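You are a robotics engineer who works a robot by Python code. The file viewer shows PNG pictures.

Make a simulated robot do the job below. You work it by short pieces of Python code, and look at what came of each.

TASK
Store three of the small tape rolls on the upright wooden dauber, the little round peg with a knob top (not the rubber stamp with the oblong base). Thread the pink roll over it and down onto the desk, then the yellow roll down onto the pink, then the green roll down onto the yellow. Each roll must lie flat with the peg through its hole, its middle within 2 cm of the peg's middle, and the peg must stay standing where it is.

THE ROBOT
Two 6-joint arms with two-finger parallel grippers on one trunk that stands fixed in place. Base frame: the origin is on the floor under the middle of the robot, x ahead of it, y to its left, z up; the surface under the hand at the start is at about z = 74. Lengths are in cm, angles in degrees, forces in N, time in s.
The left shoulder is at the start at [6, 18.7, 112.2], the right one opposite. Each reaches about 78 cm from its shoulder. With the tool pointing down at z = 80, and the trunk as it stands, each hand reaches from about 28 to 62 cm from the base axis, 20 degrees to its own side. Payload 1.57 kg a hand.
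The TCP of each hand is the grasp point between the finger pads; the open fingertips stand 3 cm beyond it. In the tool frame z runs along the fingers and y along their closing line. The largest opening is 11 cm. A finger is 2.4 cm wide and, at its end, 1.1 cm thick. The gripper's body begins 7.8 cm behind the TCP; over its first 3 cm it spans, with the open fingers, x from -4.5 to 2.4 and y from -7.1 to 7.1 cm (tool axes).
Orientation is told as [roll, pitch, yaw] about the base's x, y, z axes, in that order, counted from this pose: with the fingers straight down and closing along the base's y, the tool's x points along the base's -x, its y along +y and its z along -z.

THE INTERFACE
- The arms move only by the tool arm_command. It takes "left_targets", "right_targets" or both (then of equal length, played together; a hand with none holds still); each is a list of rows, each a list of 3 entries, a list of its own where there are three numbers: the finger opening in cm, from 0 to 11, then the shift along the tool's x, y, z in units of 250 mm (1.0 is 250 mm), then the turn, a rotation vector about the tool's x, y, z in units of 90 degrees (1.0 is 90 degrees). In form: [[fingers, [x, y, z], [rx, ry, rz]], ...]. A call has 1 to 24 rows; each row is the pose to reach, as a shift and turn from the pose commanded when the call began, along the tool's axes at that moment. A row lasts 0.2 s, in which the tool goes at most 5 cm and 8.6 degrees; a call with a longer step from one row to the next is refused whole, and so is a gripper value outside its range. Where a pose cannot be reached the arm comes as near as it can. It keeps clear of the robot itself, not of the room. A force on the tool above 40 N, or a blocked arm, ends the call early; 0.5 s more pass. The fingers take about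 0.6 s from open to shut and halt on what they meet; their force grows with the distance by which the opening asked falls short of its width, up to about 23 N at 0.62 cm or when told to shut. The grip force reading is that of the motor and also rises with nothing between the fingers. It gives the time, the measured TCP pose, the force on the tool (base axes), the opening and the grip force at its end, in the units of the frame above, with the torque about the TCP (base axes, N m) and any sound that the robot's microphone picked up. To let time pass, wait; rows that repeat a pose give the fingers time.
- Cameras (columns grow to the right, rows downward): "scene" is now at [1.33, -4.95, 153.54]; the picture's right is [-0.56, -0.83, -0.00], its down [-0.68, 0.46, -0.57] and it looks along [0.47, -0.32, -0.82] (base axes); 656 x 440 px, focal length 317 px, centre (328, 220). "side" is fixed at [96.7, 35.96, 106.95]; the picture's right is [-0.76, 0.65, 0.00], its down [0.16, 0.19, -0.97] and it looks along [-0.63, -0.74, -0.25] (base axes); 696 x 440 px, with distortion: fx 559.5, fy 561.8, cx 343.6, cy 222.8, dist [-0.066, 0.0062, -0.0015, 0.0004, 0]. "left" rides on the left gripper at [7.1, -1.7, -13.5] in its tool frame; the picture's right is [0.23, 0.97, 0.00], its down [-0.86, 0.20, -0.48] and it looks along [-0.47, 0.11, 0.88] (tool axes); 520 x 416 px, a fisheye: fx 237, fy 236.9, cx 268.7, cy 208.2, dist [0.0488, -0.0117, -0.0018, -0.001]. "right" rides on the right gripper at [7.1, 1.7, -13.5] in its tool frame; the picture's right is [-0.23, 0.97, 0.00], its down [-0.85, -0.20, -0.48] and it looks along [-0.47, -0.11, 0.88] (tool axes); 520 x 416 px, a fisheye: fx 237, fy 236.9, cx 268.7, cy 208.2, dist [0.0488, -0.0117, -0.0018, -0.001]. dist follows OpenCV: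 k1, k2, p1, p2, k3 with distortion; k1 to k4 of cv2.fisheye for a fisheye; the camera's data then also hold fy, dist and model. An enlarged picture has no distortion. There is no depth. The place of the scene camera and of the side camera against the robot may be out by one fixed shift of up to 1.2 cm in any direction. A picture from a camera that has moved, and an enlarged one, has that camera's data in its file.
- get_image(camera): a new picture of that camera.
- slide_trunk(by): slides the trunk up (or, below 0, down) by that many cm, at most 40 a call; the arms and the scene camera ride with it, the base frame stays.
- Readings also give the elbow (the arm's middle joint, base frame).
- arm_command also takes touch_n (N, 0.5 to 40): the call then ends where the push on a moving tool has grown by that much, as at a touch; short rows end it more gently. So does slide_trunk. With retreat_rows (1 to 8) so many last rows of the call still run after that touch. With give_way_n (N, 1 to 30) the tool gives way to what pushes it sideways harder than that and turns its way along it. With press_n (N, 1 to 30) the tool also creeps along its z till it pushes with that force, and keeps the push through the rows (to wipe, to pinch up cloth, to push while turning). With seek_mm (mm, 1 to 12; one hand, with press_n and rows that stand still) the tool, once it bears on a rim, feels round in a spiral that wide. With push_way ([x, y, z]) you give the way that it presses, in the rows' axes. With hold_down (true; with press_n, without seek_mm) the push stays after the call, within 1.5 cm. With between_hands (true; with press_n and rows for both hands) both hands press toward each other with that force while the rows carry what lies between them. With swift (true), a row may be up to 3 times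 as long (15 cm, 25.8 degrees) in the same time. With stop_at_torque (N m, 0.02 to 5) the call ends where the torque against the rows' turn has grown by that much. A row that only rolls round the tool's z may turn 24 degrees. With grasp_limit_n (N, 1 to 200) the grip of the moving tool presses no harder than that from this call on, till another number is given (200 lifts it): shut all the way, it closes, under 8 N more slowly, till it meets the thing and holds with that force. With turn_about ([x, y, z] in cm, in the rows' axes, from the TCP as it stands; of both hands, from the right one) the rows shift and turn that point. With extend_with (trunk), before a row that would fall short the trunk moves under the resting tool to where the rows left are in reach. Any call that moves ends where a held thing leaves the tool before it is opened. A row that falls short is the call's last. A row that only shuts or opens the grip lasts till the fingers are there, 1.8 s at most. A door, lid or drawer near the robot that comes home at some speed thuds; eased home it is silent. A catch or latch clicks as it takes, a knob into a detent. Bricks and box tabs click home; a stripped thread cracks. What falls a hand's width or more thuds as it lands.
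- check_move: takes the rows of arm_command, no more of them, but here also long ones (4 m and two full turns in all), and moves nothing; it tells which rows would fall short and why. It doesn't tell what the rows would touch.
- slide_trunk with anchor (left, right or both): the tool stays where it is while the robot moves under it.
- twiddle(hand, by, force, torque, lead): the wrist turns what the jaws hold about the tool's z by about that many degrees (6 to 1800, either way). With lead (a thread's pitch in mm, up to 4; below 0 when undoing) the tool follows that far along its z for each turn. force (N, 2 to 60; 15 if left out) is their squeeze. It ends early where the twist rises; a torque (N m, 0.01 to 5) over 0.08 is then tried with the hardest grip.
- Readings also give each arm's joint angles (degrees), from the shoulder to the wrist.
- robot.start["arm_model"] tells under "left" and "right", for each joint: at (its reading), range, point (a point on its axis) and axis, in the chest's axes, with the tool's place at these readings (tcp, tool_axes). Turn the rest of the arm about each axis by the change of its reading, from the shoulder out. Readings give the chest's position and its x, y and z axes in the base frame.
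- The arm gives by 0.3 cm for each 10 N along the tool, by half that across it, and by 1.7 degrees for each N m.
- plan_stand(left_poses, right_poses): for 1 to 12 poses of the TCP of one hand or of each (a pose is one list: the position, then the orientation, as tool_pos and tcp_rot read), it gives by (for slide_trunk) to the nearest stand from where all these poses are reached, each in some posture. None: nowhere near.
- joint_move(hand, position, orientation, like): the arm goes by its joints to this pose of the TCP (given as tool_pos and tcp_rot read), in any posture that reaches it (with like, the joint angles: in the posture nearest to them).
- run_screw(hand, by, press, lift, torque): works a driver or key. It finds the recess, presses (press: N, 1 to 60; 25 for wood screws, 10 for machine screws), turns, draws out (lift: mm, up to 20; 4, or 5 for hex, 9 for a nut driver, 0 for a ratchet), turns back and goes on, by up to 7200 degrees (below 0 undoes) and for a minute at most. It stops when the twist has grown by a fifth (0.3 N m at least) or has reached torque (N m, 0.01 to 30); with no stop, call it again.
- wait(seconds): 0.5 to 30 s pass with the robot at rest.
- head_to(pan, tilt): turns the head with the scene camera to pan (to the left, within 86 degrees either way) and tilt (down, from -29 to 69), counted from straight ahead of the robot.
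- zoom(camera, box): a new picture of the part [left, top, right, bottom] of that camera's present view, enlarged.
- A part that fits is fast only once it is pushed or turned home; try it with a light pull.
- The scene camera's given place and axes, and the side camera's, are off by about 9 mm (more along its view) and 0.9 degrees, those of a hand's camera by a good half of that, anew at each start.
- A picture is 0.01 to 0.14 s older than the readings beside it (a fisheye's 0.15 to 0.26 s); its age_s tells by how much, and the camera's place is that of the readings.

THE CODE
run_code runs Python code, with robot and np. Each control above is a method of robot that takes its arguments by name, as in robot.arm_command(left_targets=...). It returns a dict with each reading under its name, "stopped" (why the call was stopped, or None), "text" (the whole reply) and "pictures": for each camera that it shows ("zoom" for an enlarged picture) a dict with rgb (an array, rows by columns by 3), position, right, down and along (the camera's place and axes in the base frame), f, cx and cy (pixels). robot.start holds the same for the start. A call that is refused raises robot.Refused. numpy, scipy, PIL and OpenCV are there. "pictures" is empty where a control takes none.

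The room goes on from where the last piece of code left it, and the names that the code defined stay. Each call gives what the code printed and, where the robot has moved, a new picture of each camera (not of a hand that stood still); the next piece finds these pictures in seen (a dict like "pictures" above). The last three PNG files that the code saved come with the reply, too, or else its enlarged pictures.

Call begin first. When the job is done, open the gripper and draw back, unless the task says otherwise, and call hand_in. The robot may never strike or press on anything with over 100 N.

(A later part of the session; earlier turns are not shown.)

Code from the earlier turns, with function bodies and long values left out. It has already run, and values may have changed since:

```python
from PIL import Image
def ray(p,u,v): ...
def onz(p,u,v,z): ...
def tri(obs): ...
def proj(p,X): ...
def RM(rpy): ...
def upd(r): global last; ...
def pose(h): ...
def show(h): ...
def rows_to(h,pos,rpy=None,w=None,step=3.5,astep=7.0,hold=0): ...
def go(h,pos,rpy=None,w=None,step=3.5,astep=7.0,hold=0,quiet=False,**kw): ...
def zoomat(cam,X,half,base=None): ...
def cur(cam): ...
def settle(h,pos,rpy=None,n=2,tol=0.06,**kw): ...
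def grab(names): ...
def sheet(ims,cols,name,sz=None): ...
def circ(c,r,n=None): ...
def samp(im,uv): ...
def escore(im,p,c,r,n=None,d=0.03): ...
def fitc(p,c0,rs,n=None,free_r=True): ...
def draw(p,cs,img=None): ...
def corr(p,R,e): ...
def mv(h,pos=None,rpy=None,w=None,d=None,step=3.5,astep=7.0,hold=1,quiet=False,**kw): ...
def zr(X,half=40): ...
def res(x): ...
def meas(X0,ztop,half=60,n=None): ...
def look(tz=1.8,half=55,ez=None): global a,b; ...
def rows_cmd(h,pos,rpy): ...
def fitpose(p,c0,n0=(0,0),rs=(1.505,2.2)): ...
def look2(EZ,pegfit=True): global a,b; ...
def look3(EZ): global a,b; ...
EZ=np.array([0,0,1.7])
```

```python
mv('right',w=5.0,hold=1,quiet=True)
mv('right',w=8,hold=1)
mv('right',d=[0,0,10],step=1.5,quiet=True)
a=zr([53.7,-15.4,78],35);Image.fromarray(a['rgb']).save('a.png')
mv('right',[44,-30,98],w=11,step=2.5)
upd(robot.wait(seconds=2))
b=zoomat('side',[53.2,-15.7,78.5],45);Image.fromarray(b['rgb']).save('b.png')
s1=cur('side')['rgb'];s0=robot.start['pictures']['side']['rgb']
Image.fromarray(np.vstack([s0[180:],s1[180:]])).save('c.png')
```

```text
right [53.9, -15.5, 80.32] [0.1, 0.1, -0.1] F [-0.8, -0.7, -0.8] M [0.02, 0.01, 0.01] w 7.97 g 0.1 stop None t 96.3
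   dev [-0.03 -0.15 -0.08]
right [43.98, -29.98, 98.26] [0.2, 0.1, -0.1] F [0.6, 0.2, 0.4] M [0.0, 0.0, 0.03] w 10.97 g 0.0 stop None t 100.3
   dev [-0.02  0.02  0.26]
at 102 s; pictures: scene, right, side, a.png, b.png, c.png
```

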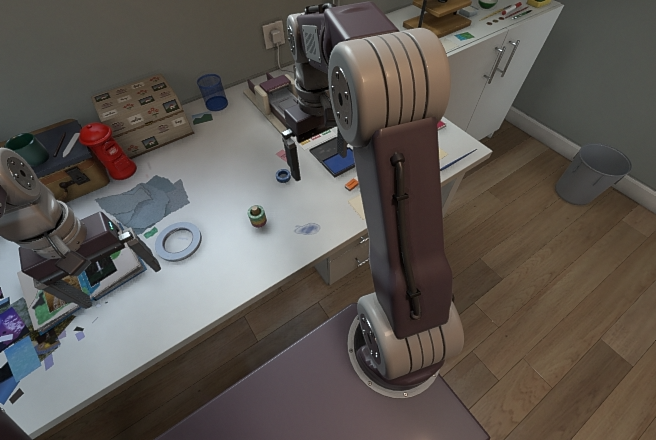

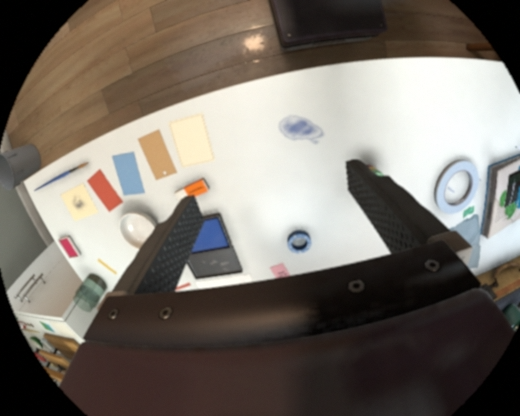

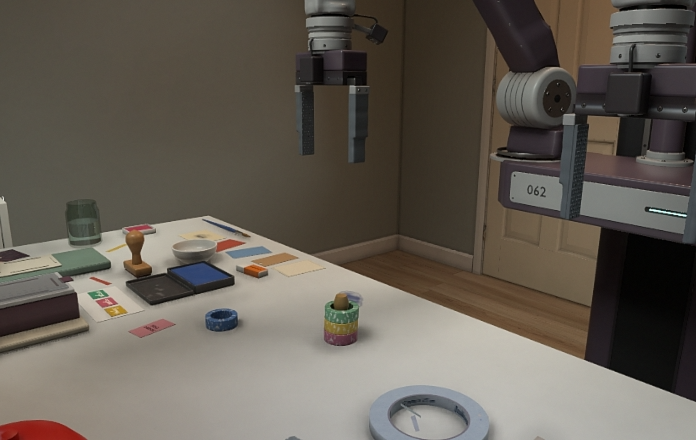

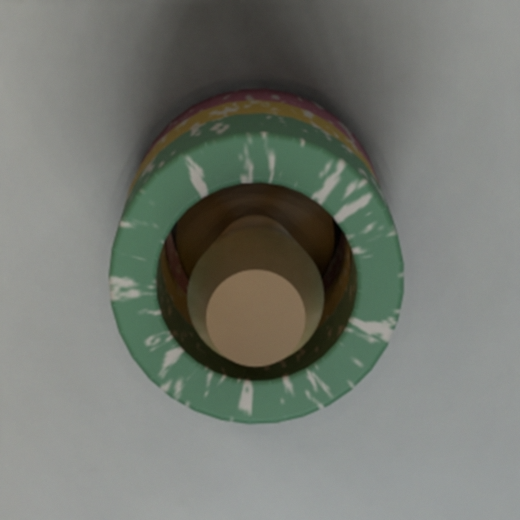

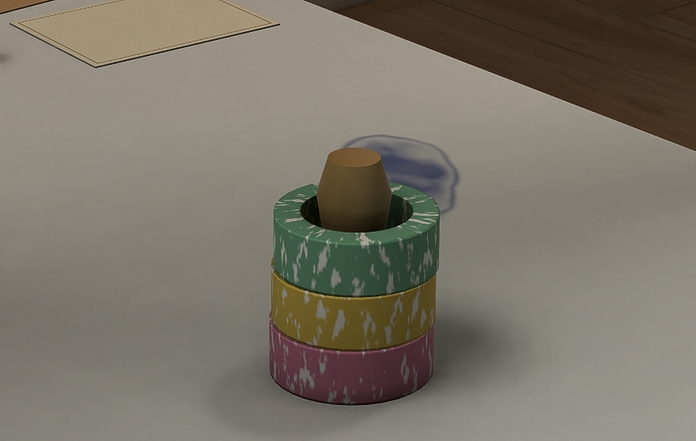

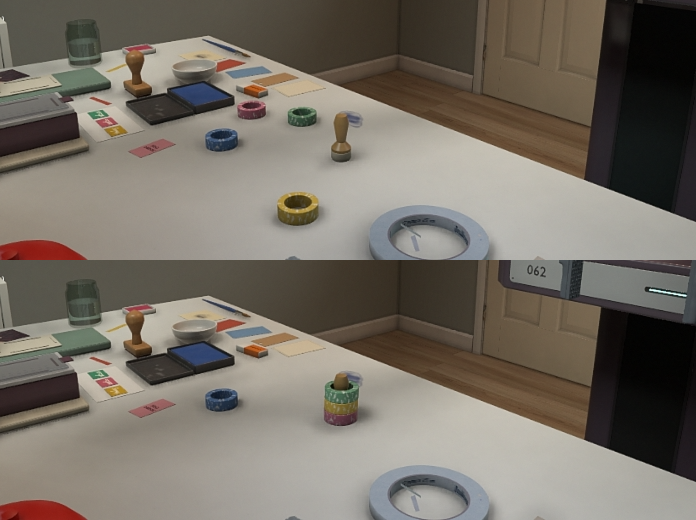

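Request:
hand_in()

```text
Handed in.
```

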